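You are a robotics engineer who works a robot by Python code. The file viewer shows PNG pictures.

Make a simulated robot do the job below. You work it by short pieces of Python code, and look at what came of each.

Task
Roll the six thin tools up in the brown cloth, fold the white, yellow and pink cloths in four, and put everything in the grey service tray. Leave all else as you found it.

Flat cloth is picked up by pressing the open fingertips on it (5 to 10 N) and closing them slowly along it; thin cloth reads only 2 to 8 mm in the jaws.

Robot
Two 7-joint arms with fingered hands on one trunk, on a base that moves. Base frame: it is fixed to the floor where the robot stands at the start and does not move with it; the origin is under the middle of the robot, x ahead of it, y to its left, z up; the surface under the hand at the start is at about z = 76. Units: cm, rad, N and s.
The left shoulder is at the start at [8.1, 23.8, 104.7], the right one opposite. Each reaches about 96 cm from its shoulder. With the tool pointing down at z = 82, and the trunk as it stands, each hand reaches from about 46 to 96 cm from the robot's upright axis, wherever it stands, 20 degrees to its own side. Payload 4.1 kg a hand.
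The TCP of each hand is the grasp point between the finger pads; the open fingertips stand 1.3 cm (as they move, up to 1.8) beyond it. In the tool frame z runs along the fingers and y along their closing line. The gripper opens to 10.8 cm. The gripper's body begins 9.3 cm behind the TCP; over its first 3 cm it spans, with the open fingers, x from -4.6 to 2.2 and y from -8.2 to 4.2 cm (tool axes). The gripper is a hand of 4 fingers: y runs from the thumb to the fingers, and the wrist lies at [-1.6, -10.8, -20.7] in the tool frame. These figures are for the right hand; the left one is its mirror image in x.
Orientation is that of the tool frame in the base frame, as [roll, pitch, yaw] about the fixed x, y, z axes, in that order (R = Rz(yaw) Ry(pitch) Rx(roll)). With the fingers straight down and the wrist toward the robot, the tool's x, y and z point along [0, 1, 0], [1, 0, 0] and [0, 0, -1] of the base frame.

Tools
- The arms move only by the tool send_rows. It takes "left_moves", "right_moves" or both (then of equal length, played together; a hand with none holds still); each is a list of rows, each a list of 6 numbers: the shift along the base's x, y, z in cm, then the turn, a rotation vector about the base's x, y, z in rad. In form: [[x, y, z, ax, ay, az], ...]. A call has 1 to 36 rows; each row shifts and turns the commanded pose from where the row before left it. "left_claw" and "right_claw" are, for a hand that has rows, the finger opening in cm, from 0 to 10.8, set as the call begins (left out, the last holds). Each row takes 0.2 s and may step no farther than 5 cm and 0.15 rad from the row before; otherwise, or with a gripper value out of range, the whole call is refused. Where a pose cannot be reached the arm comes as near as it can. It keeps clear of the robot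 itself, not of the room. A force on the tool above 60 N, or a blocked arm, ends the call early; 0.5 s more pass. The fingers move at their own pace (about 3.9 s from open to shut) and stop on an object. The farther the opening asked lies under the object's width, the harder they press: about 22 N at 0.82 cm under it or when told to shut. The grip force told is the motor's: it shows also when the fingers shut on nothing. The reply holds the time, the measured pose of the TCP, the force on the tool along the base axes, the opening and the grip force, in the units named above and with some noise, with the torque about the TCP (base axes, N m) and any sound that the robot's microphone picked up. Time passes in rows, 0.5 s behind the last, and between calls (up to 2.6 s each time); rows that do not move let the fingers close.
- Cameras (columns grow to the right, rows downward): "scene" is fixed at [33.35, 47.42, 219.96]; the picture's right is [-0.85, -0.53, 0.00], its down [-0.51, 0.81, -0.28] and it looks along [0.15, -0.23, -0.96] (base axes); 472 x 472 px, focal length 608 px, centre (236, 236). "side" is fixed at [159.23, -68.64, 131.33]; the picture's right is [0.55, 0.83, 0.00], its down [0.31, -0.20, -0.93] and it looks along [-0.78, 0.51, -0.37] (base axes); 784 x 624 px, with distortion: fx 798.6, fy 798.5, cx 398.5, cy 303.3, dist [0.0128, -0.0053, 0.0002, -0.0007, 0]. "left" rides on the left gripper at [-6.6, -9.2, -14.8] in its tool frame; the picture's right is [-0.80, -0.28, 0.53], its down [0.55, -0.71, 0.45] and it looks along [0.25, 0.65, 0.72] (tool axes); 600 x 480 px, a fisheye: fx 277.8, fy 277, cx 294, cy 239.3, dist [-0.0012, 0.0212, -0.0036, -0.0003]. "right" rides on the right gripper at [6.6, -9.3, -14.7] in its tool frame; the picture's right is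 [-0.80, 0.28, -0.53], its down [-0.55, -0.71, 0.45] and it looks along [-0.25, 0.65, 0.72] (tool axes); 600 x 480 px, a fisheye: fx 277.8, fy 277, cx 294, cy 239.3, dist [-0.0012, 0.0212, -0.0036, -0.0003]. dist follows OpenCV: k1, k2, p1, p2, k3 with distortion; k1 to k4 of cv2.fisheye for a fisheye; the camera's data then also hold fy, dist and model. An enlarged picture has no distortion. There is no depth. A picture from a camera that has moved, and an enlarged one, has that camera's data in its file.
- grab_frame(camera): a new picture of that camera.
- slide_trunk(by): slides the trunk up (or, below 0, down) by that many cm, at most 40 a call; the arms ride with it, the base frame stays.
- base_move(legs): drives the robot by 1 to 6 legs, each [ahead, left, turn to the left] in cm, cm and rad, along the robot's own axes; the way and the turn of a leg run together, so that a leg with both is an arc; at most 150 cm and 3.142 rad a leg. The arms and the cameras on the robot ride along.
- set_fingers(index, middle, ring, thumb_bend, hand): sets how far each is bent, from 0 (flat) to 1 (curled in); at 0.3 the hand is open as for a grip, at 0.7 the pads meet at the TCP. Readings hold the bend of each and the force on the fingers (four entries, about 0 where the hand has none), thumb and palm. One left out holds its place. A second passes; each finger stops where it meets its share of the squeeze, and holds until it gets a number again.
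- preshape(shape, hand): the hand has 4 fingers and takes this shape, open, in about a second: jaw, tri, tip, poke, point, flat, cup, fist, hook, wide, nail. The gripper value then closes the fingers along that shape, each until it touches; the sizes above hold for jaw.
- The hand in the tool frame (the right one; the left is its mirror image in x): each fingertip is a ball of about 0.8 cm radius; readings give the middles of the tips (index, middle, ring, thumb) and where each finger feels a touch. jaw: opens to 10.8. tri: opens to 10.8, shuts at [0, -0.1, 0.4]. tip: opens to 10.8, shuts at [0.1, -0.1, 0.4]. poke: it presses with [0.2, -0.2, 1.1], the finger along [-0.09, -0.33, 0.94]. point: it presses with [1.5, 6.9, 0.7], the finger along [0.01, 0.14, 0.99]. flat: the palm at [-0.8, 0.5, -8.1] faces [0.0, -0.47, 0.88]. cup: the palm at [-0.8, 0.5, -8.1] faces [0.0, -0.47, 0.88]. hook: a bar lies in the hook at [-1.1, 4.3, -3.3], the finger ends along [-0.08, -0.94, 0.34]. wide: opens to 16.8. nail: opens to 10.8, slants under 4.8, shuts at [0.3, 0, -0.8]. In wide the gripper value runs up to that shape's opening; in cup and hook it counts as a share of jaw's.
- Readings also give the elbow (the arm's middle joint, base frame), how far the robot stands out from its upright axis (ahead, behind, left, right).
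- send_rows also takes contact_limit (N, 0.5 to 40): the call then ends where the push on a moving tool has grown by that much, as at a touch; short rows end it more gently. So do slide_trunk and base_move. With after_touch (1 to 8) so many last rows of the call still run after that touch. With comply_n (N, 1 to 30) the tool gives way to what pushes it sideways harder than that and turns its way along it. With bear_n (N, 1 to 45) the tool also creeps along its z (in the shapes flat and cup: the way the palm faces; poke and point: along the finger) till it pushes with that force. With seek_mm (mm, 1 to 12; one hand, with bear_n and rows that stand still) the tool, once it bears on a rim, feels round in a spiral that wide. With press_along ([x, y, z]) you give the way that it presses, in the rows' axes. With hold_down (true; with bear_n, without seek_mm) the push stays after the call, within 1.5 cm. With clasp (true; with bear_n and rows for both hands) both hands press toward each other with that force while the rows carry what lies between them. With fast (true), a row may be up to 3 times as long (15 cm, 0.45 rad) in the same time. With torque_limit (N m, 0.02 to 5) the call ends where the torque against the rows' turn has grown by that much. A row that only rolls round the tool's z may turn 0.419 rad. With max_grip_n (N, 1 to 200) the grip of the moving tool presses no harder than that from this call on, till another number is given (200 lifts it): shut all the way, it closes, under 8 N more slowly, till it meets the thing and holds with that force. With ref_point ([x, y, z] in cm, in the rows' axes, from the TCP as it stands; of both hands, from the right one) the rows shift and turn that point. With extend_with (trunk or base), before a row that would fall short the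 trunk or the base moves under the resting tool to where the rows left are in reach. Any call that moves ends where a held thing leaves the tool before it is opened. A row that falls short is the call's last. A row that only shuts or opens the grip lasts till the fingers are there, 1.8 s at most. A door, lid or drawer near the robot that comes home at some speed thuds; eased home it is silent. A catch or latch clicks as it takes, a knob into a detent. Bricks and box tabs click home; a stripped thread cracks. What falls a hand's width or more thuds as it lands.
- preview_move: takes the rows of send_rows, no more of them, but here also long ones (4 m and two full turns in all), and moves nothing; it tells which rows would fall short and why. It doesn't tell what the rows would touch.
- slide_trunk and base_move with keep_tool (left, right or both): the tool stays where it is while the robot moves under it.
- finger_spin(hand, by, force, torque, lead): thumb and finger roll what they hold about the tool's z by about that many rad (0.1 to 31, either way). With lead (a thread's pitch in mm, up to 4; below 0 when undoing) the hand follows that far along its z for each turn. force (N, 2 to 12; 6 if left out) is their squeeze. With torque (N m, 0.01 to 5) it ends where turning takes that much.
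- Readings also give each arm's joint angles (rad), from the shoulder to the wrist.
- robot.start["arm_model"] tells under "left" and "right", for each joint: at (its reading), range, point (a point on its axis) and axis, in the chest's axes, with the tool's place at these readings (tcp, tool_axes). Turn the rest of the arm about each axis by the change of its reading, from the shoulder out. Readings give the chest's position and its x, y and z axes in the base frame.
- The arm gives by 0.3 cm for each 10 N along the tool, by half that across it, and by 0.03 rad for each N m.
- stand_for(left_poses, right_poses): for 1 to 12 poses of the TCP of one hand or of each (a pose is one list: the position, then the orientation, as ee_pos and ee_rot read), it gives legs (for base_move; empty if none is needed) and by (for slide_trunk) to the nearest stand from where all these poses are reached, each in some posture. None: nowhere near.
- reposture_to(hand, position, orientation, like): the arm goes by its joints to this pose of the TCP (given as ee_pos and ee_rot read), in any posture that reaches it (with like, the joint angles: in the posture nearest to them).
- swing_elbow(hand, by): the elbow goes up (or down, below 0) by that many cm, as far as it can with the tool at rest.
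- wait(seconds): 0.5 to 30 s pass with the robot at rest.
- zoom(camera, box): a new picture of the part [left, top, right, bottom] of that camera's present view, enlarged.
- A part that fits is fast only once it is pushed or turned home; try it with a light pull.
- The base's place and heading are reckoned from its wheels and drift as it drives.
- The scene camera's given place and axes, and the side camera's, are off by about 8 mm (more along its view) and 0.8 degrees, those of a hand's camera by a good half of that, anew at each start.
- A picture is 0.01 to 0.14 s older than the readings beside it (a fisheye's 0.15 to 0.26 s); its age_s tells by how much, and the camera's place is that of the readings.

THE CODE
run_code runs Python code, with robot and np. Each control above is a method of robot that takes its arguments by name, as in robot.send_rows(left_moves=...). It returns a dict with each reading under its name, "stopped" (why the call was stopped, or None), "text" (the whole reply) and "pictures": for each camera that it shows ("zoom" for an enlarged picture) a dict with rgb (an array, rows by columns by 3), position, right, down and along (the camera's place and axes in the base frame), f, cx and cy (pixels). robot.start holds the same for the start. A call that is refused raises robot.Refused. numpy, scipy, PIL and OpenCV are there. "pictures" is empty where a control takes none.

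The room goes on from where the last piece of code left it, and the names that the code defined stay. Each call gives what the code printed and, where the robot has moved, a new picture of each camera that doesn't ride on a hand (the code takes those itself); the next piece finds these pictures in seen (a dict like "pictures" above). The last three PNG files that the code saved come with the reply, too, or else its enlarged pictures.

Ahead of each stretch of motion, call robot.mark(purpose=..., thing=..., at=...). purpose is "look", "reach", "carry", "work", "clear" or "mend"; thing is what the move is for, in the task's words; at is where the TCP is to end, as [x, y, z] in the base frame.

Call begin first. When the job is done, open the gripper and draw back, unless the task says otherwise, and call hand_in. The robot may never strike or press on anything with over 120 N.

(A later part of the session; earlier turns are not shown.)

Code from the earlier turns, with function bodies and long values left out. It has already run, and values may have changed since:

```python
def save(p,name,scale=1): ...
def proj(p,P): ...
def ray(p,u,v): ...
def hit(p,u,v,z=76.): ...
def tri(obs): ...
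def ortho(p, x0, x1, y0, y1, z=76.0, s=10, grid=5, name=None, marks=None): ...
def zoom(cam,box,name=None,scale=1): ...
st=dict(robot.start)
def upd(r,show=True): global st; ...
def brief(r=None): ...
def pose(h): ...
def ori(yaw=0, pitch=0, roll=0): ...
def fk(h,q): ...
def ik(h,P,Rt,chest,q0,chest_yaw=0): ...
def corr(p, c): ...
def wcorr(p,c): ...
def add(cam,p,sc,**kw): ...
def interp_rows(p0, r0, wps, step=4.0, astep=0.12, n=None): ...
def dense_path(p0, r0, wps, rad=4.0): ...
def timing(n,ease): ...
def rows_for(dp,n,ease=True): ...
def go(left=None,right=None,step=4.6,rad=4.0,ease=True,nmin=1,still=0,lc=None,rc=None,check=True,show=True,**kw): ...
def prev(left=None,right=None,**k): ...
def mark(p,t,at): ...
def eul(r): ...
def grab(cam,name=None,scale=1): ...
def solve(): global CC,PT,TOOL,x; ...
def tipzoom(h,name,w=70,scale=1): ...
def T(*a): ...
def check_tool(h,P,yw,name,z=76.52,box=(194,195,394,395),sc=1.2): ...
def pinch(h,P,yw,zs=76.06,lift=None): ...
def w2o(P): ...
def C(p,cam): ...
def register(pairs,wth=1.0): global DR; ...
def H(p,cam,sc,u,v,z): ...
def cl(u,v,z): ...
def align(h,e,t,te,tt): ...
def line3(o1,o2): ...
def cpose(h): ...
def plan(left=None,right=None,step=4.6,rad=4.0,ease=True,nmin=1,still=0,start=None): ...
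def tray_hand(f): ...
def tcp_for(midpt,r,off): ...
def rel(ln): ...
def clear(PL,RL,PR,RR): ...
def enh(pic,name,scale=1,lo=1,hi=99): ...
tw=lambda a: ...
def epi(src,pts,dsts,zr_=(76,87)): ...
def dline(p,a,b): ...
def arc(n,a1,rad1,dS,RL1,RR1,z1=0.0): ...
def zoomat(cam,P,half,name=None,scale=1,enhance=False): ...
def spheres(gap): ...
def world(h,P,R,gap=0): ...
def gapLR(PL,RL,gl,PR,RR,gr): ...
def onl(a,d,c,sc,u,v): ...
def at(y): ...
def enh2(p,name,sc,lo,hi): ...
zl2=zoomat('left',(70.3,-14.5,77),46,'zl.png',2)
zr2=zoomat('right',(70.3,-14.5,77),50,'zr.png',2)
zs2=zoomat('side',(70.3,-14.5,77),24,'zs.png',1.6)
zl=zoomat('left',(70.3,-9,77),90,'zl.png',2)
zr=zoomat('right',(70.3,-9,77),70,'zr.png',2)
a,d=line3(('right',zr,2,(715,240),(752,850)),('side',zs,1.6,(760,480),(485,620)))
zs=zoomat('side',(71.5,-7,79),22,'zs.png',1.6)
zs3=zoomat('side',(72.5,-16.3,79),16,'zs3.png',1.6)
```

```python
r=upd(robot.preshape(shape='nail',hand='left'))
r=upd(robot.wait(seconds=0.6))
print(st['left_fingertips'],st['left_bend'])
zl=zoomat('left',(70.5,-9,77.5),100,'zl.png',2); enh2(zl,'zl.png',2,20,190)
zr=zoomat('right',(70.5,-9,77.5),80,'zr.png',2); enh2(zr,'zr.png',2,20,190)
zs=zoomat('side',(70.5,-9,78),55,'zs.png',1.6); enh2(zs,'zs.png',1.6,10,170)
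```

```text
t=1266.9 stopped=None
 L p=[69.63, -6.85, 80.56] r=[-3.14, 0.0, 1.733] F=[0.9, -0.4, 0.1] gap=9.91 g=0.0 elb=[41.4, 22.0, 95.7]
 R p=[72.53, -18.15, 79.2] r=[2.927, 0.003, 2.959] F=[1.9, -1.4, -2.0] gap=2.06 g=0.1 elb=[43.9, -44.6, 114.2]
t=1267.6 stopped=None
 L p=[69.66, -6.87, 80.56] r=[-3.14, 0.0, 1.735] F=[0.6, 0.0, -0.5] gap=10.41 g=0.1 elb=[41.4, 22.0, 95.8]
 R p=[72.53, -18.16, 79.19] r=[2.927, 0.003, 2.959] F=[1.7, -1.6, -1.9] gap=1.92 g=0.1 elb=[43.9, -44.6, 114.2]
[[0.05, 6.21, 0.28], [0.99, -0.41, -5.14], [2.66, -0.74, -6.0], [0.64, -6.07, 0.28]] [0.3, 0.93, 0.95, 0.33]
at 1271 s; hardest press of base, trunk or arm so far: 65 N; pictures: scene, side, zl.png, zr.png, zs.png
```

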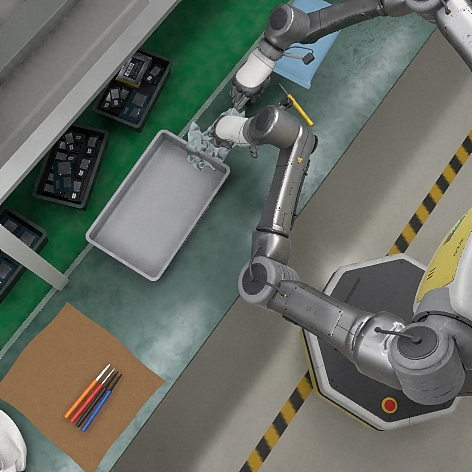

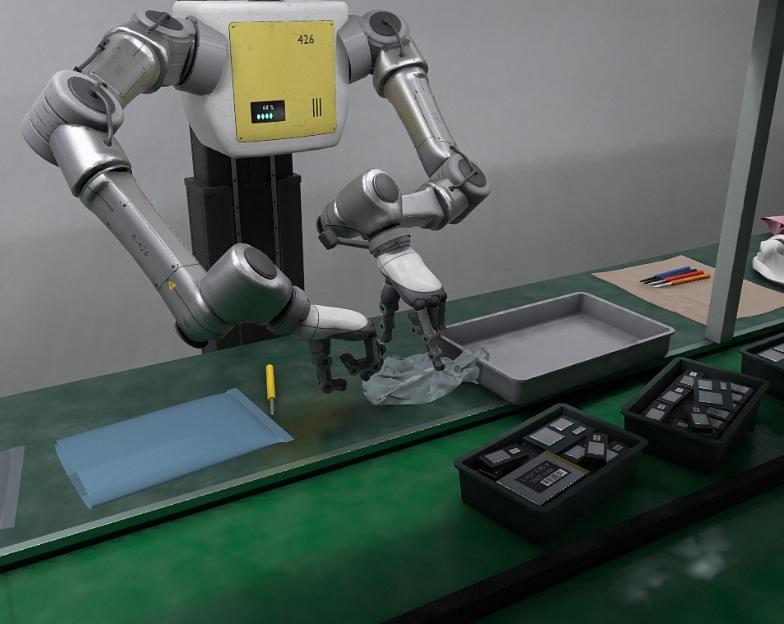

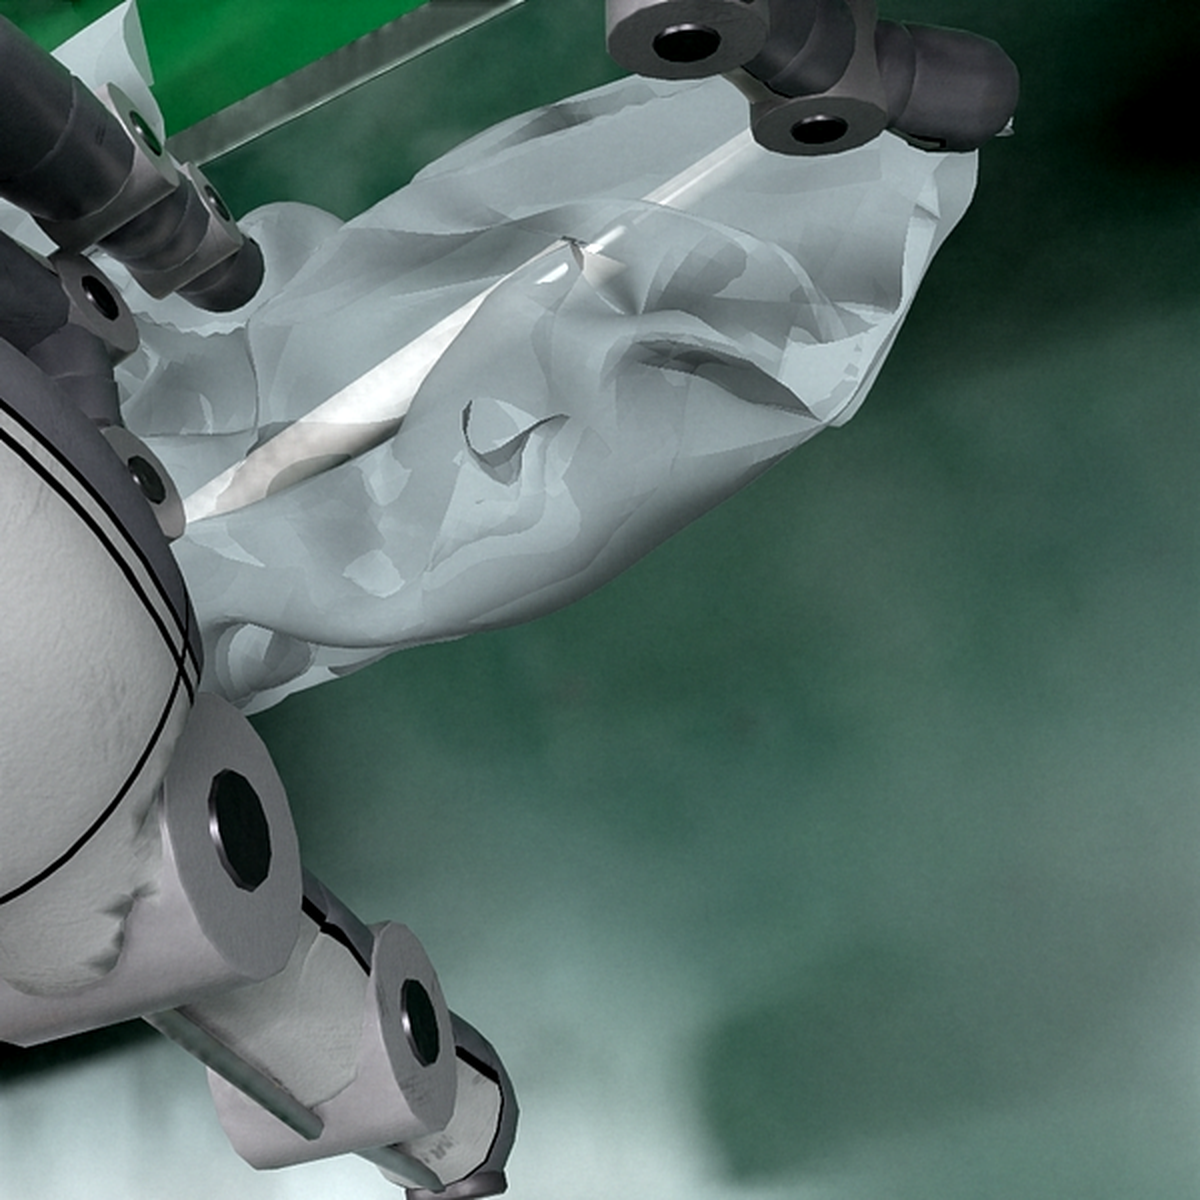

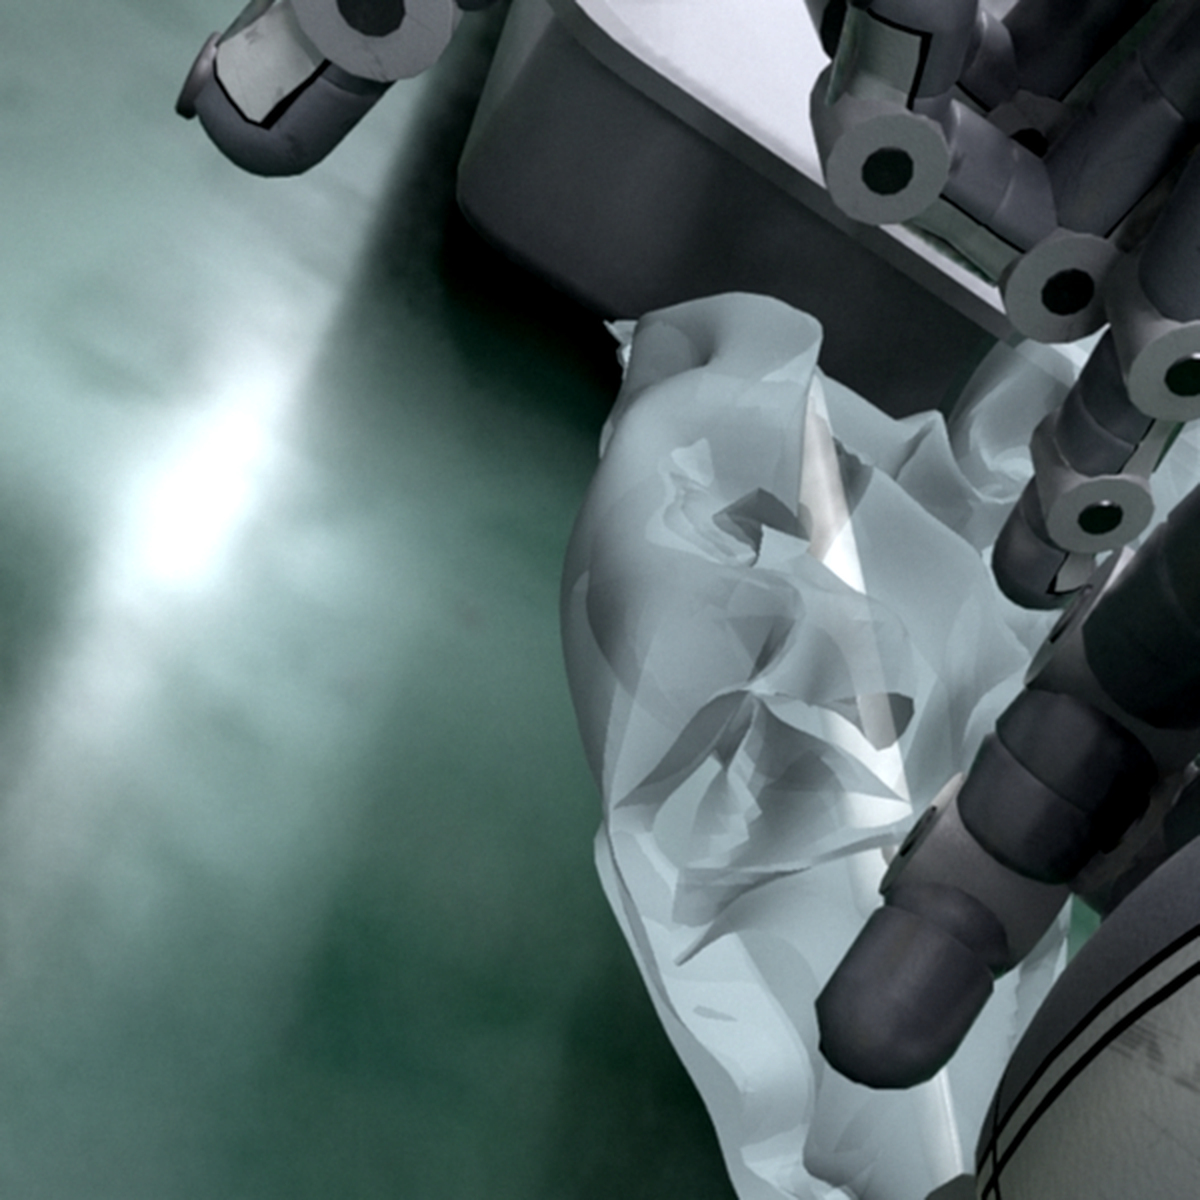

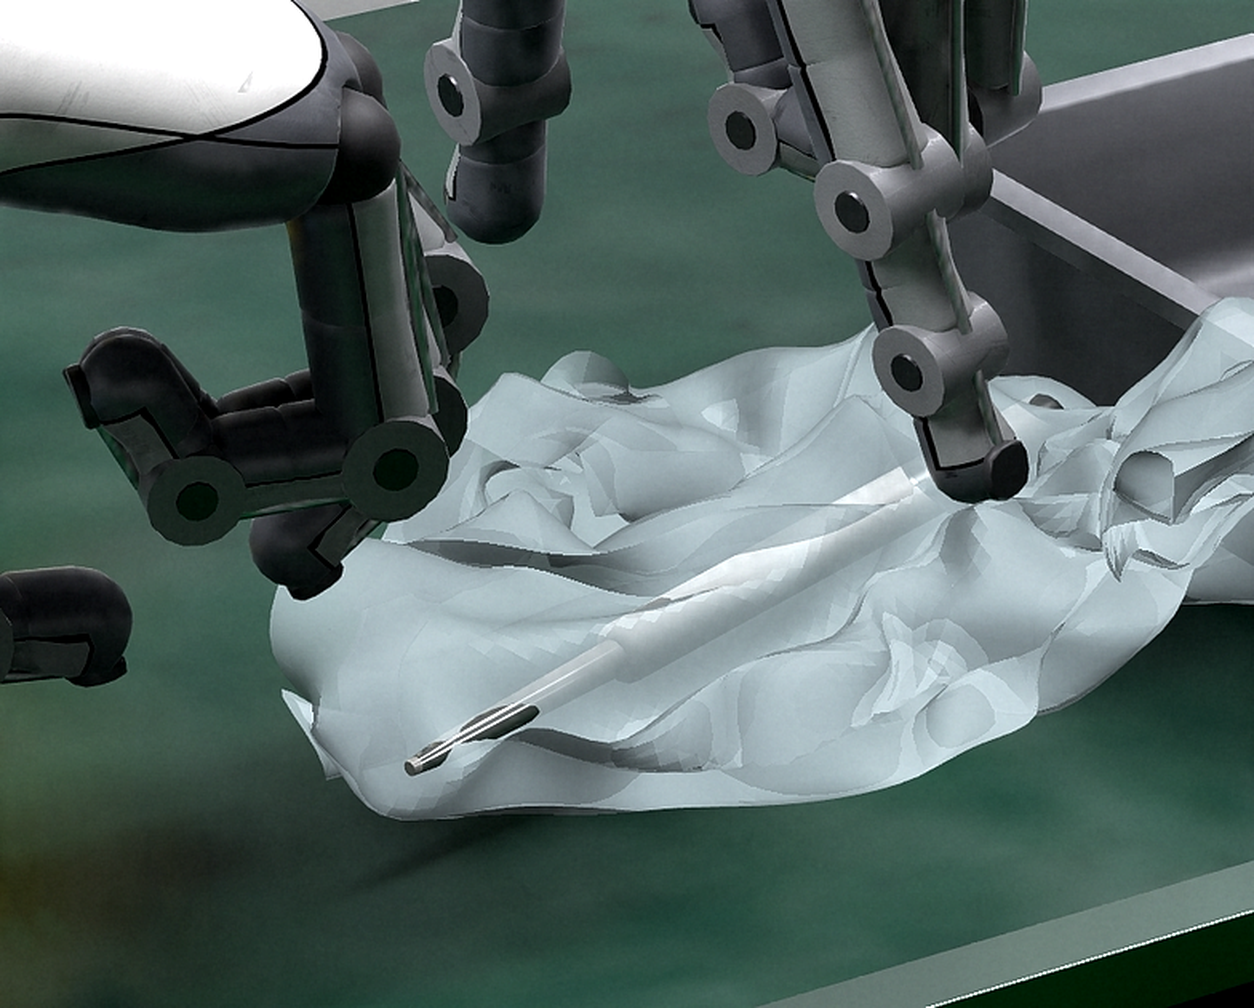

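```python
r=upd(robot.send_rows(left_moves=[[-0.02,0,0,0,0,0]]*15,left_claw=3.2))
r=upd(robot.wait(seconds=0.5))
for h in('left','right'):
    p,R=pose(h); print(h,(p+R.apply(st[h+'_fingertips'])).round(2))
zl=zoomat('left',(70.5,-9,77.5),100,'zl.png',2); enh2(zl,'zl.png',2,20,190)
zr=zoomat('right',(70.5,-10,77.5),90,'zr.png',2); enh2(zr,'zr.png',2,20,190)
zs=zoomat('side',(70.5,-9,78),55,'zs.png',1.6); enh2(zs,'zs.png',1.6,10,170)
```

```text
t=1278.3 stopped=None
 L p=[69.37, -6.86, 80.57] r=[-3.14, 0.0, 1.735] F=[1.7, 0.8, 0.1] gap=3.3 g=0.1 elb=[41.3, 22.1, 95.6]
 R p=[72.53, -18.16, 79.19] r=[2.927, 0.003, 2.959] F=[1.7, -1.7, -2.0] gap=2.12 g=0.1 elb=[43.9, -44.6, 114.2]
t=1279.0 stopped=None
 L p=[69.37, -6.85, 80.58] r=[-3.14, 0.0, 1.735] F=[1.6, 0.7, 0.0] gap=3.22 g=0.1 elb=[41.3, 22.1, 95.6]
 R p=[72.53, -18.16, 79.19] r=[2.927, 0.003, 2.959] F=[1.6, -1.8, -2.0] gap=2.12 g=0.0 elb=[43.9, -44.6, 114.2]
left [[71.76 -6.54 81.35]
 [68.85 -5.96 85.69]
 [68.19 -4.38 86.63]
 [66.98 -7.26 81.52]]
right [[ 72.6  -16.59  80.35]
 [ 73.09 -19.78  84.12]
 [ 74.81 -20.67  84.91]
 [ 72.2  -20.15  79.73]]
at 1282 s; hardest press of base, trunk or arm so far: 65 N; pictures: scene, side, zl.png, zr.png, zs.png
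```

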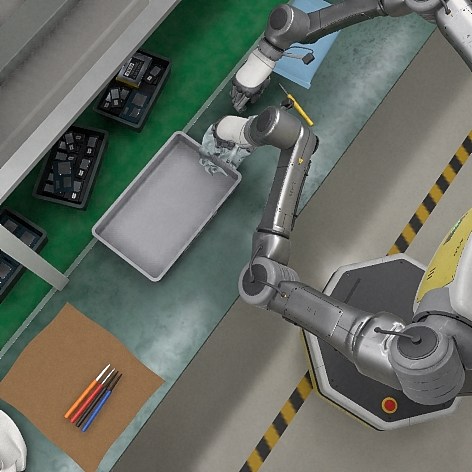

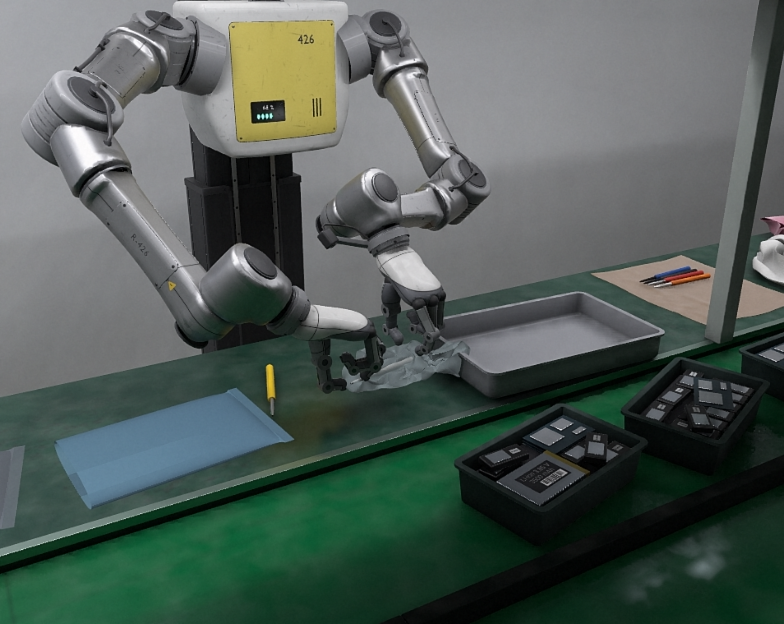

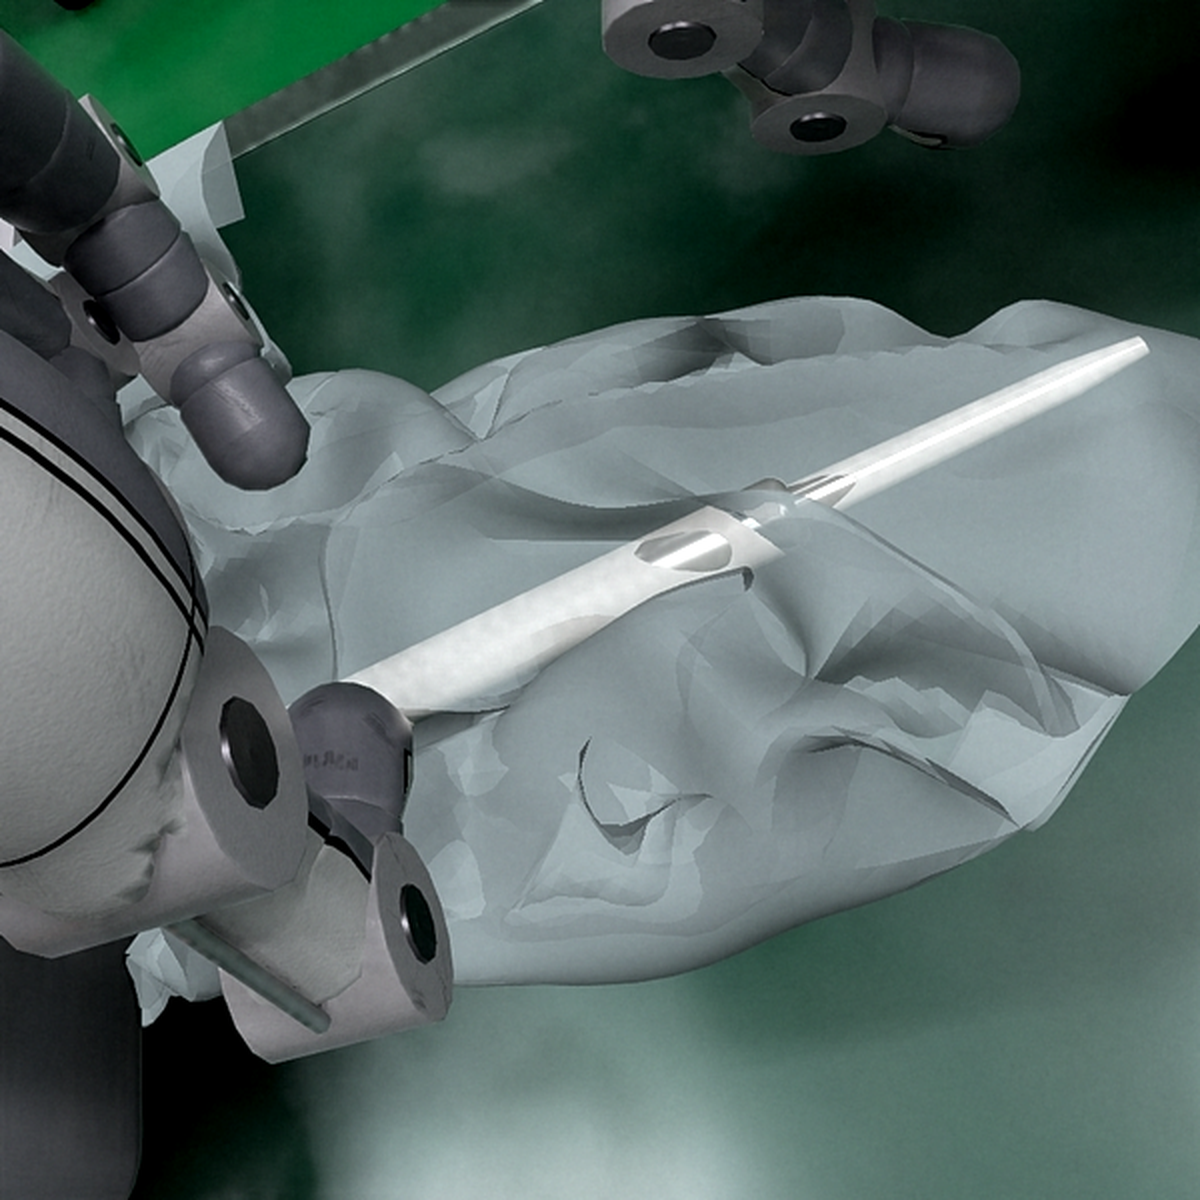

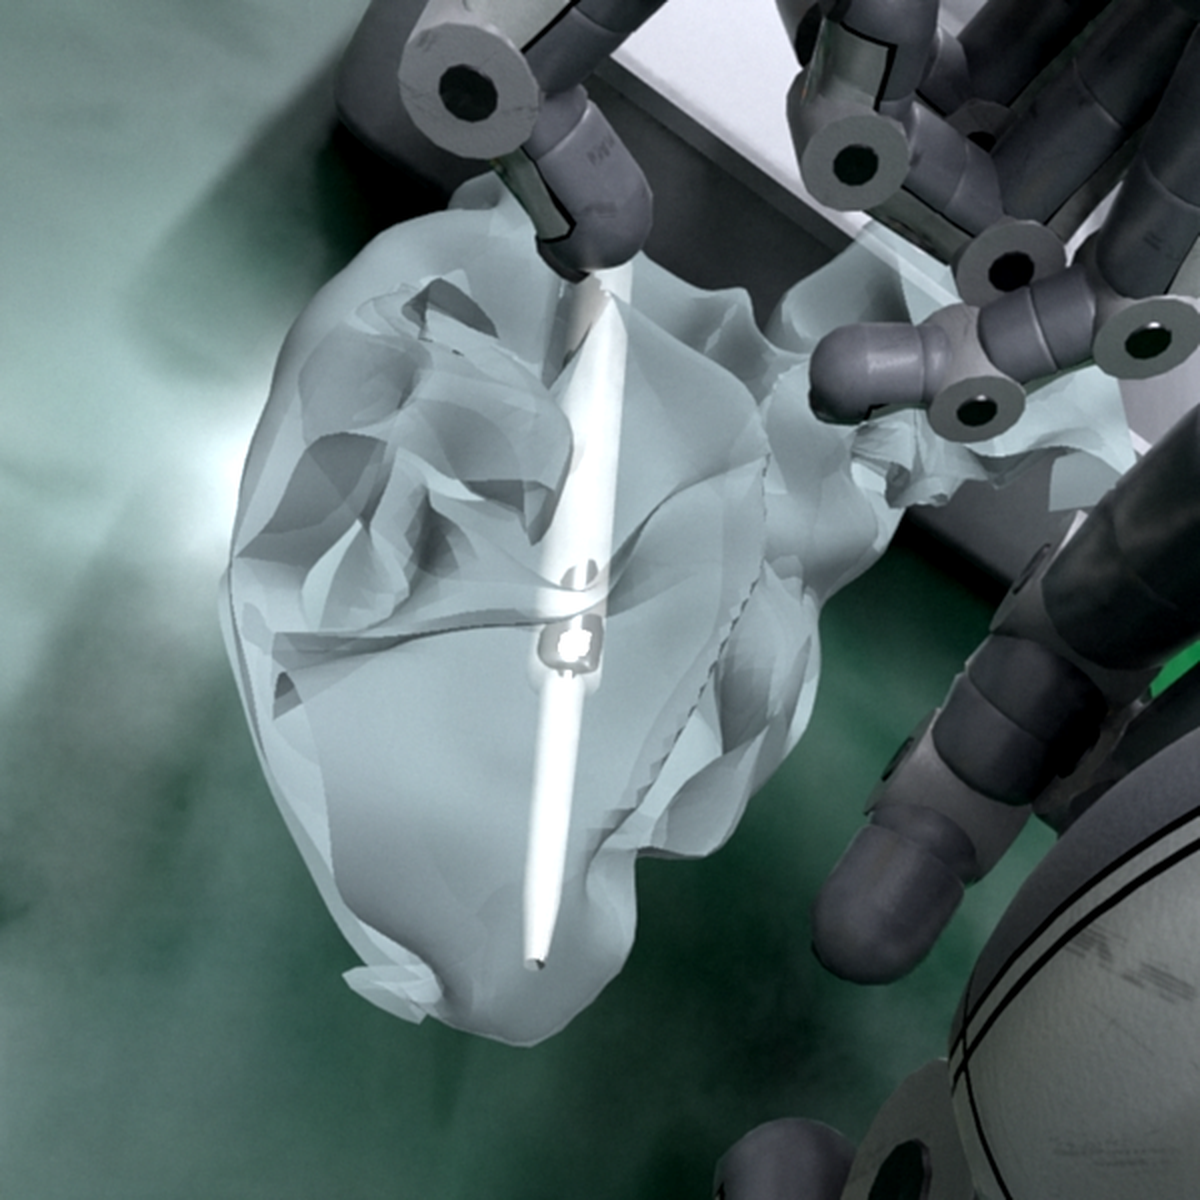

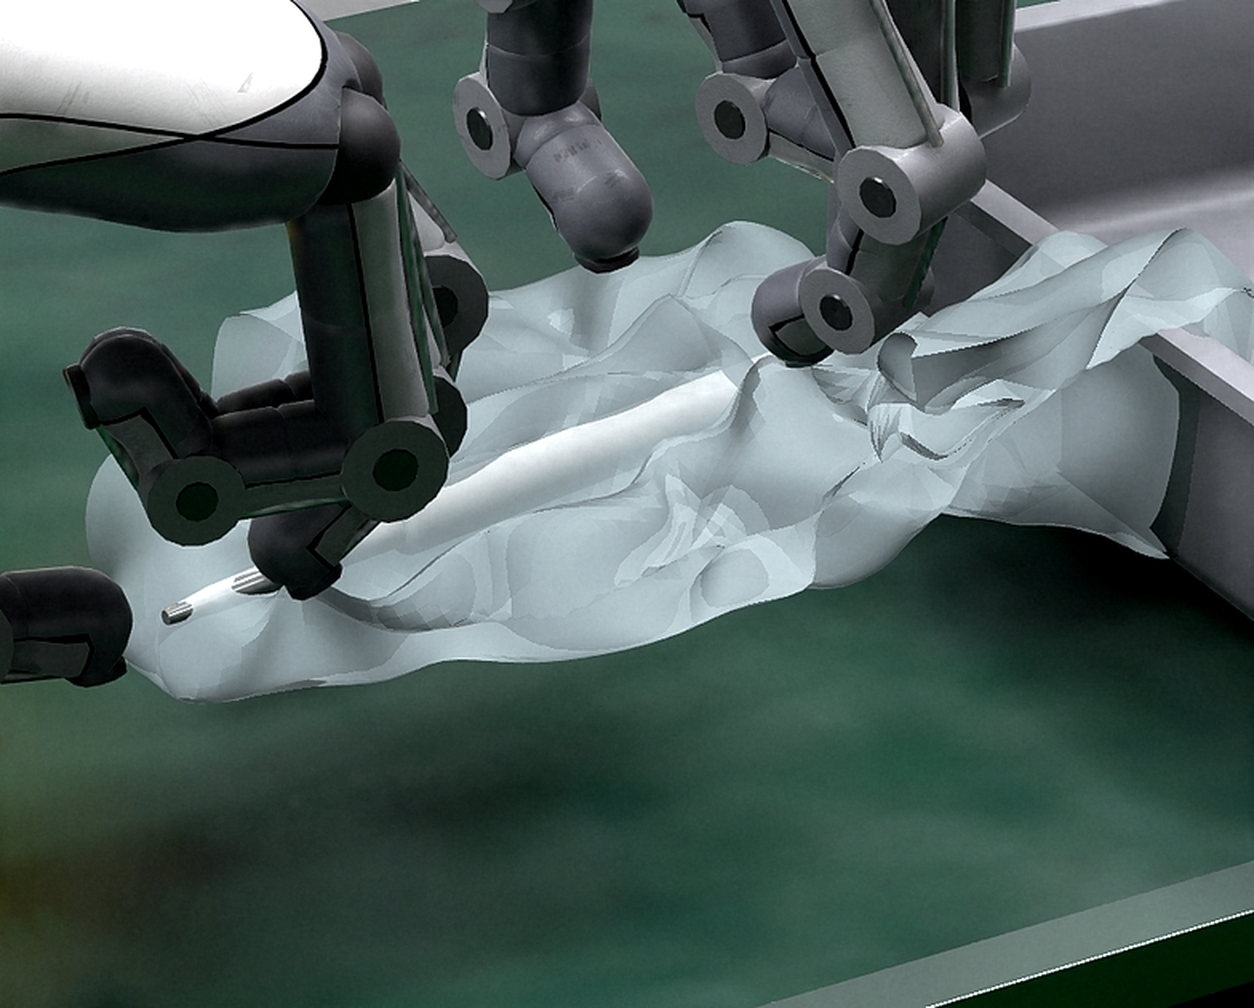

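```python
print('tip',T(('left',zl,2,1145,345),('side',zs,1.6,168,615)),T(('right',zr,2,535,965),('side',zs,1.6,168,615)))
a,d=line3(('right',zr,2,(600,320),(535,965)),('side',zs,1.6,(700,400),(168,615))); print(a,d,onl(a,d,C(zr,'right'),2,567,675))
tip=T(('right',zr,2,535,965),('side',zs,1.6,168,615))[0]
zl=zoomat('left',tip+[-1,1,0],55,'zl.png',2); enh2(zl,'zl.png',2,50,180)
zr=zoomat('right',tip+[-1,1,0],62,'zr.png',2); enh2(zr,'zr.png',2,50,180)
zs=zoomat('side',tip+[-1,1,0],24,'zs.png',1.6); enh2(zs,'zs.png',1.6,30,180)
```

```text
tip (array([ 69.74, -17.13,  77.93]), array([0.05, 0.05])) (array([ 69.71, -17.09,  77.88]), array([0.05, 0.05]))
plane angle 82.0
[ 69.44910722 -14.70380716  78.01493597] [-0.10051928  0.99359433  0.05163501] [ 69.23198559 -12.55764339  78.12646759]
at 1286 s; hardest press of base, trunk or arm so far: 65 N; pictures: zl.png, zr.png, zs.png
```

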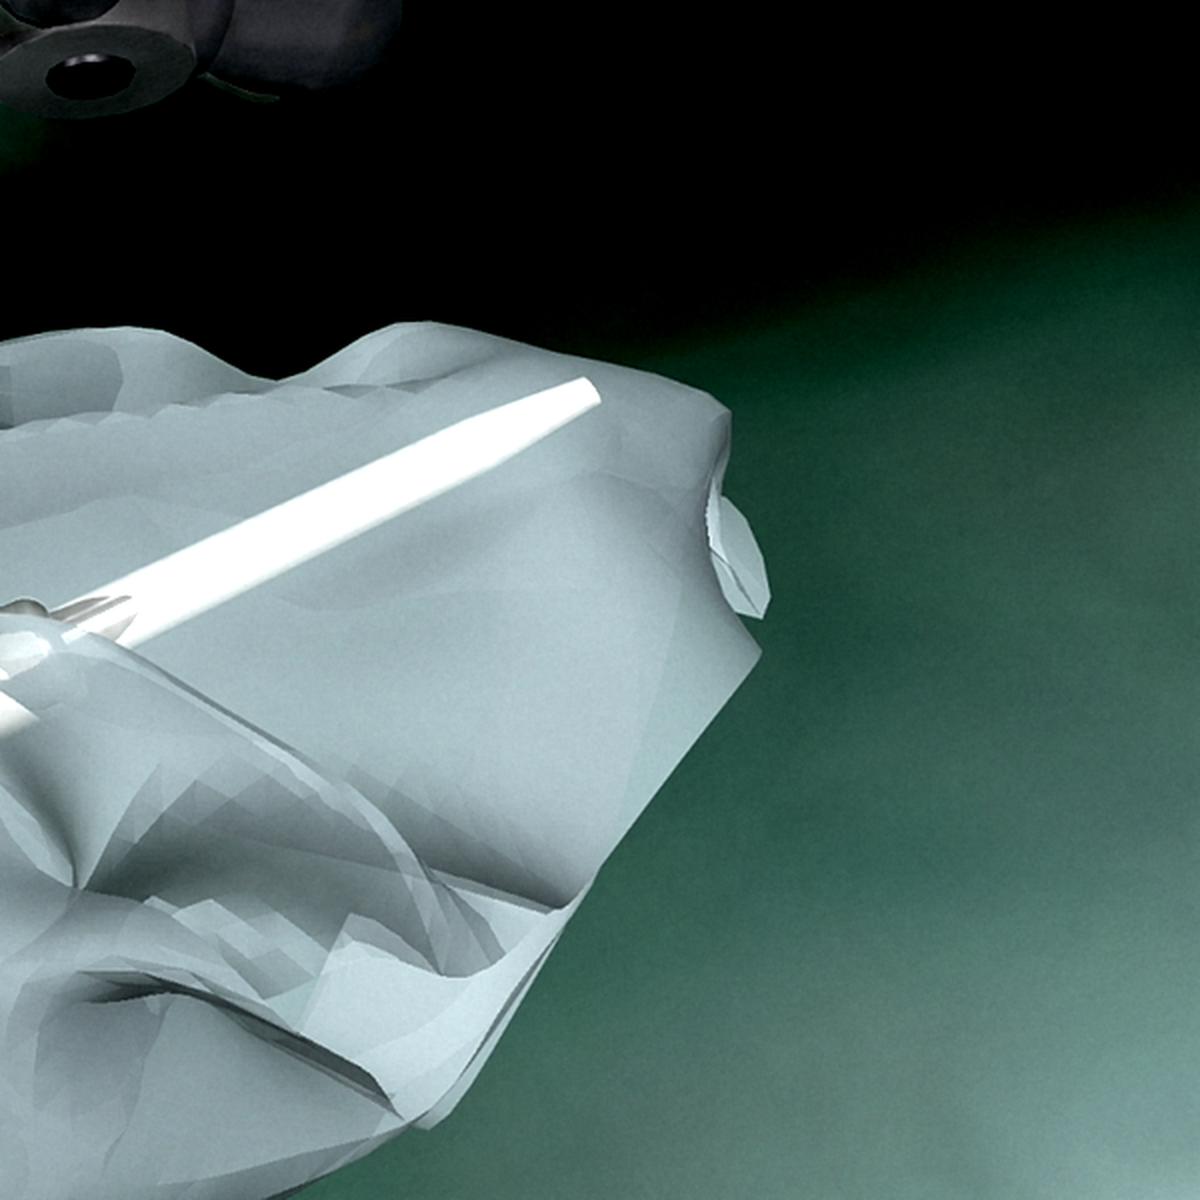

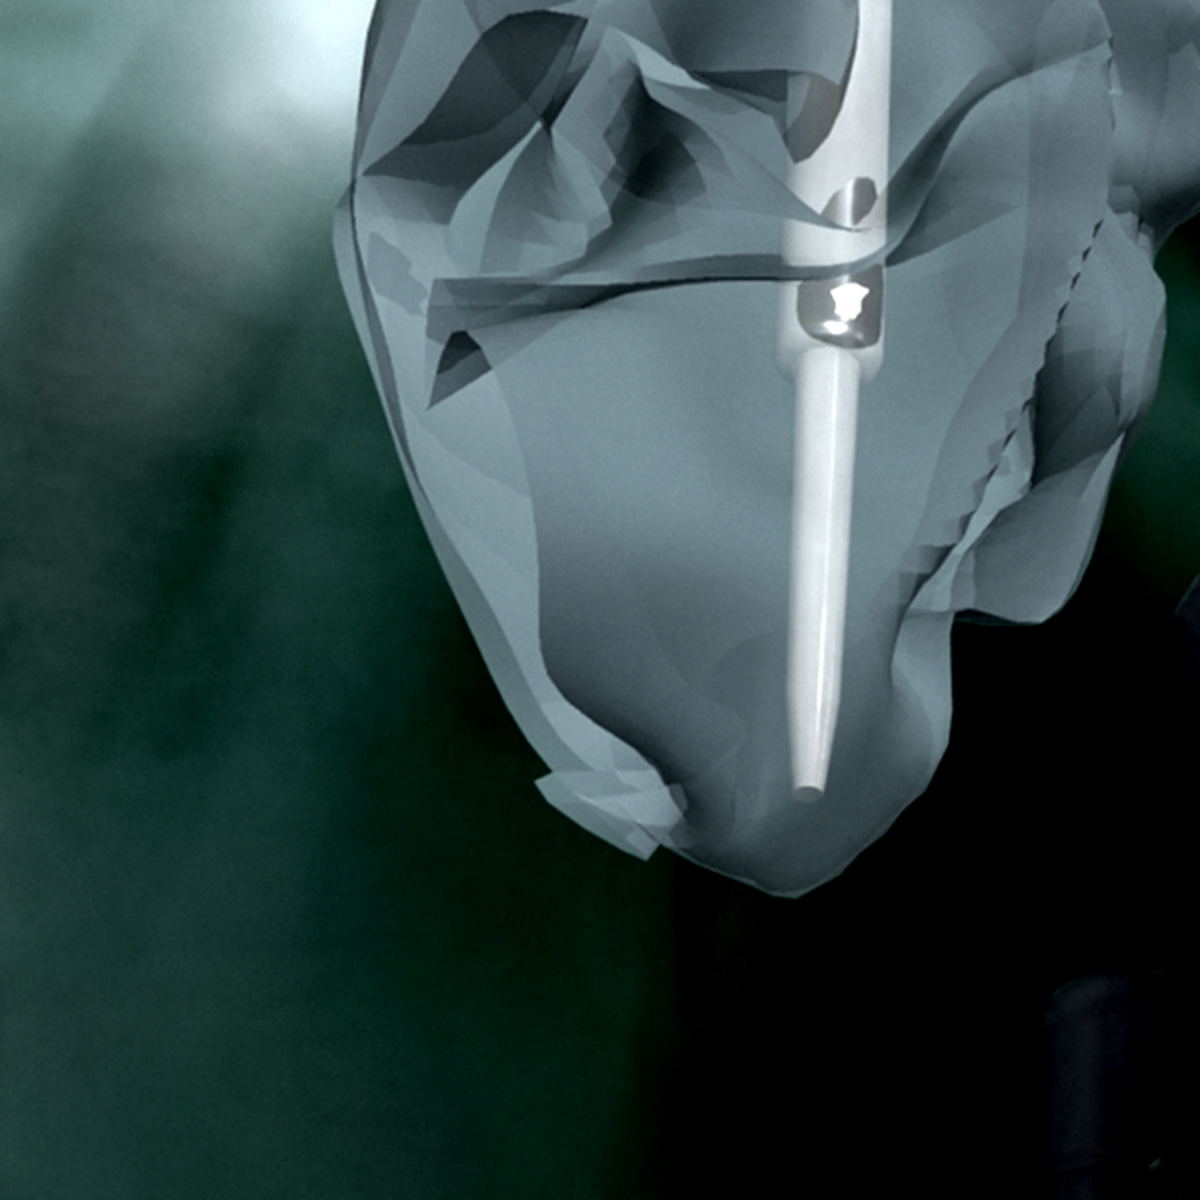

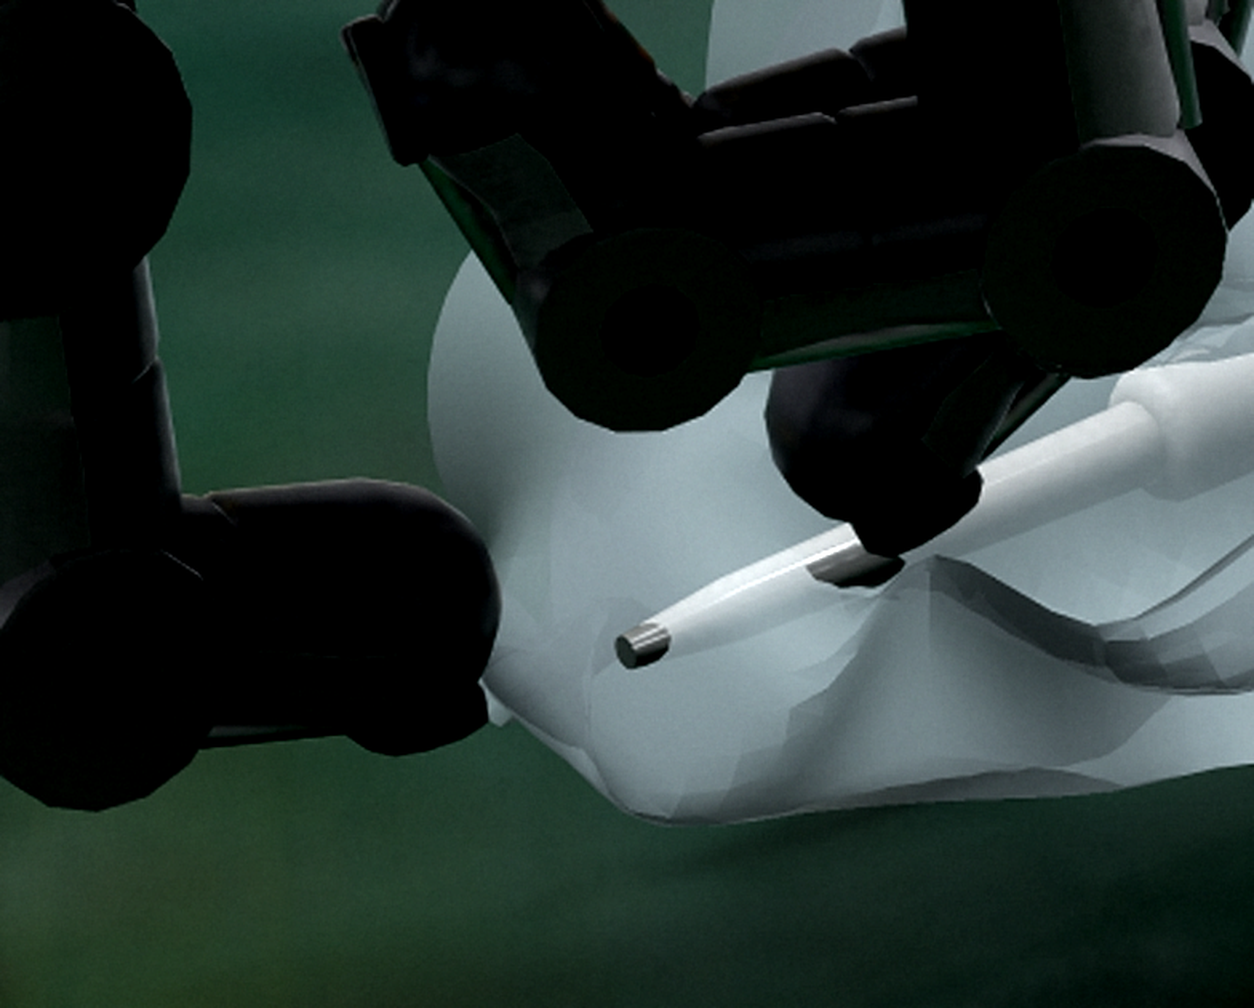

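```python
mark('reach','silver tool (handle, through the sleeve)',[68.9,-7.0,76.6])
r=go(left=[((68.9,-7.0,78.6),ori(6,0,0))],step=0.5,lc=4.2,ease=False,show=False)
r=upd(robot.send_rows(left_moves=[[0,0,-0.3,0,0,0]]*8,contact_limit=7))
r=upd(robot.wait(seconds=0.5))
for h in('left',):
    p,R=pose(h); print(h,(p+R.apply(st[h+'_fingertips'])).round(2))
zl=zoomat('left',(69,-9,77.5),110,'zl.png',2); enh2(zl,'zl.png',2,20,190)
zr=zoomat('right',(69,-10,77.5),90,'zr.png',2); enh2(zr,'zr.png',2,20,190)
zs=zoomat('side',(69,-9,77.5),55,'zs.png',1.6); enh2(zs,'zs.png',1.6,10,170)
```

```text
t=1289.1 stopped=stopped in row 7 (left hand): the force on the tool changed by as much as was asked; the commanded pose now lies on the row's line, as far along as the tool got
 L p=[68.96, -7.1, 77.65] r=[-3.142, 0.002, 1.677] F=[0.3, 1.3, 5.9] gap=4.2 g=0.1 elb=[40.7, 22.6, 94.8]
 R p=[72.5, -18.15, 79.2] r=[2.927, 0.003, 2.959] F=[1.4, -2.0, -1.8] gap=2.12 g=0.0 elb=[44.0, -44.6, 114.2]
t=1289.6 stopped=None
 L p=[68.88, -7.1, 77.64] r=[-3.142, 0.002, 1.677] F=[0.9, 0.6, 6.4] gap=4.13 g=0.2 elb=[40.6, 22.7, 94.8]
 R p=[72.51, -18.16, 79.22] r=[2.927, 0.003, 2.959] F=[1.4, -2.0, -1.8] gap=2.12 g=0.1 elb=[44.0, -44.6, 114.2]
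left [[71.81 -6.84 78.35]
 [68.4  -6.18 82.75]
 [67.83 -4.55 83.68]
 [65.92 -7.31 78.53]]
at 1293 s; hardest press of base, trunk or arm so far: 65 N; pictures: scene, side, zl.png, zr.png, zs.png
```

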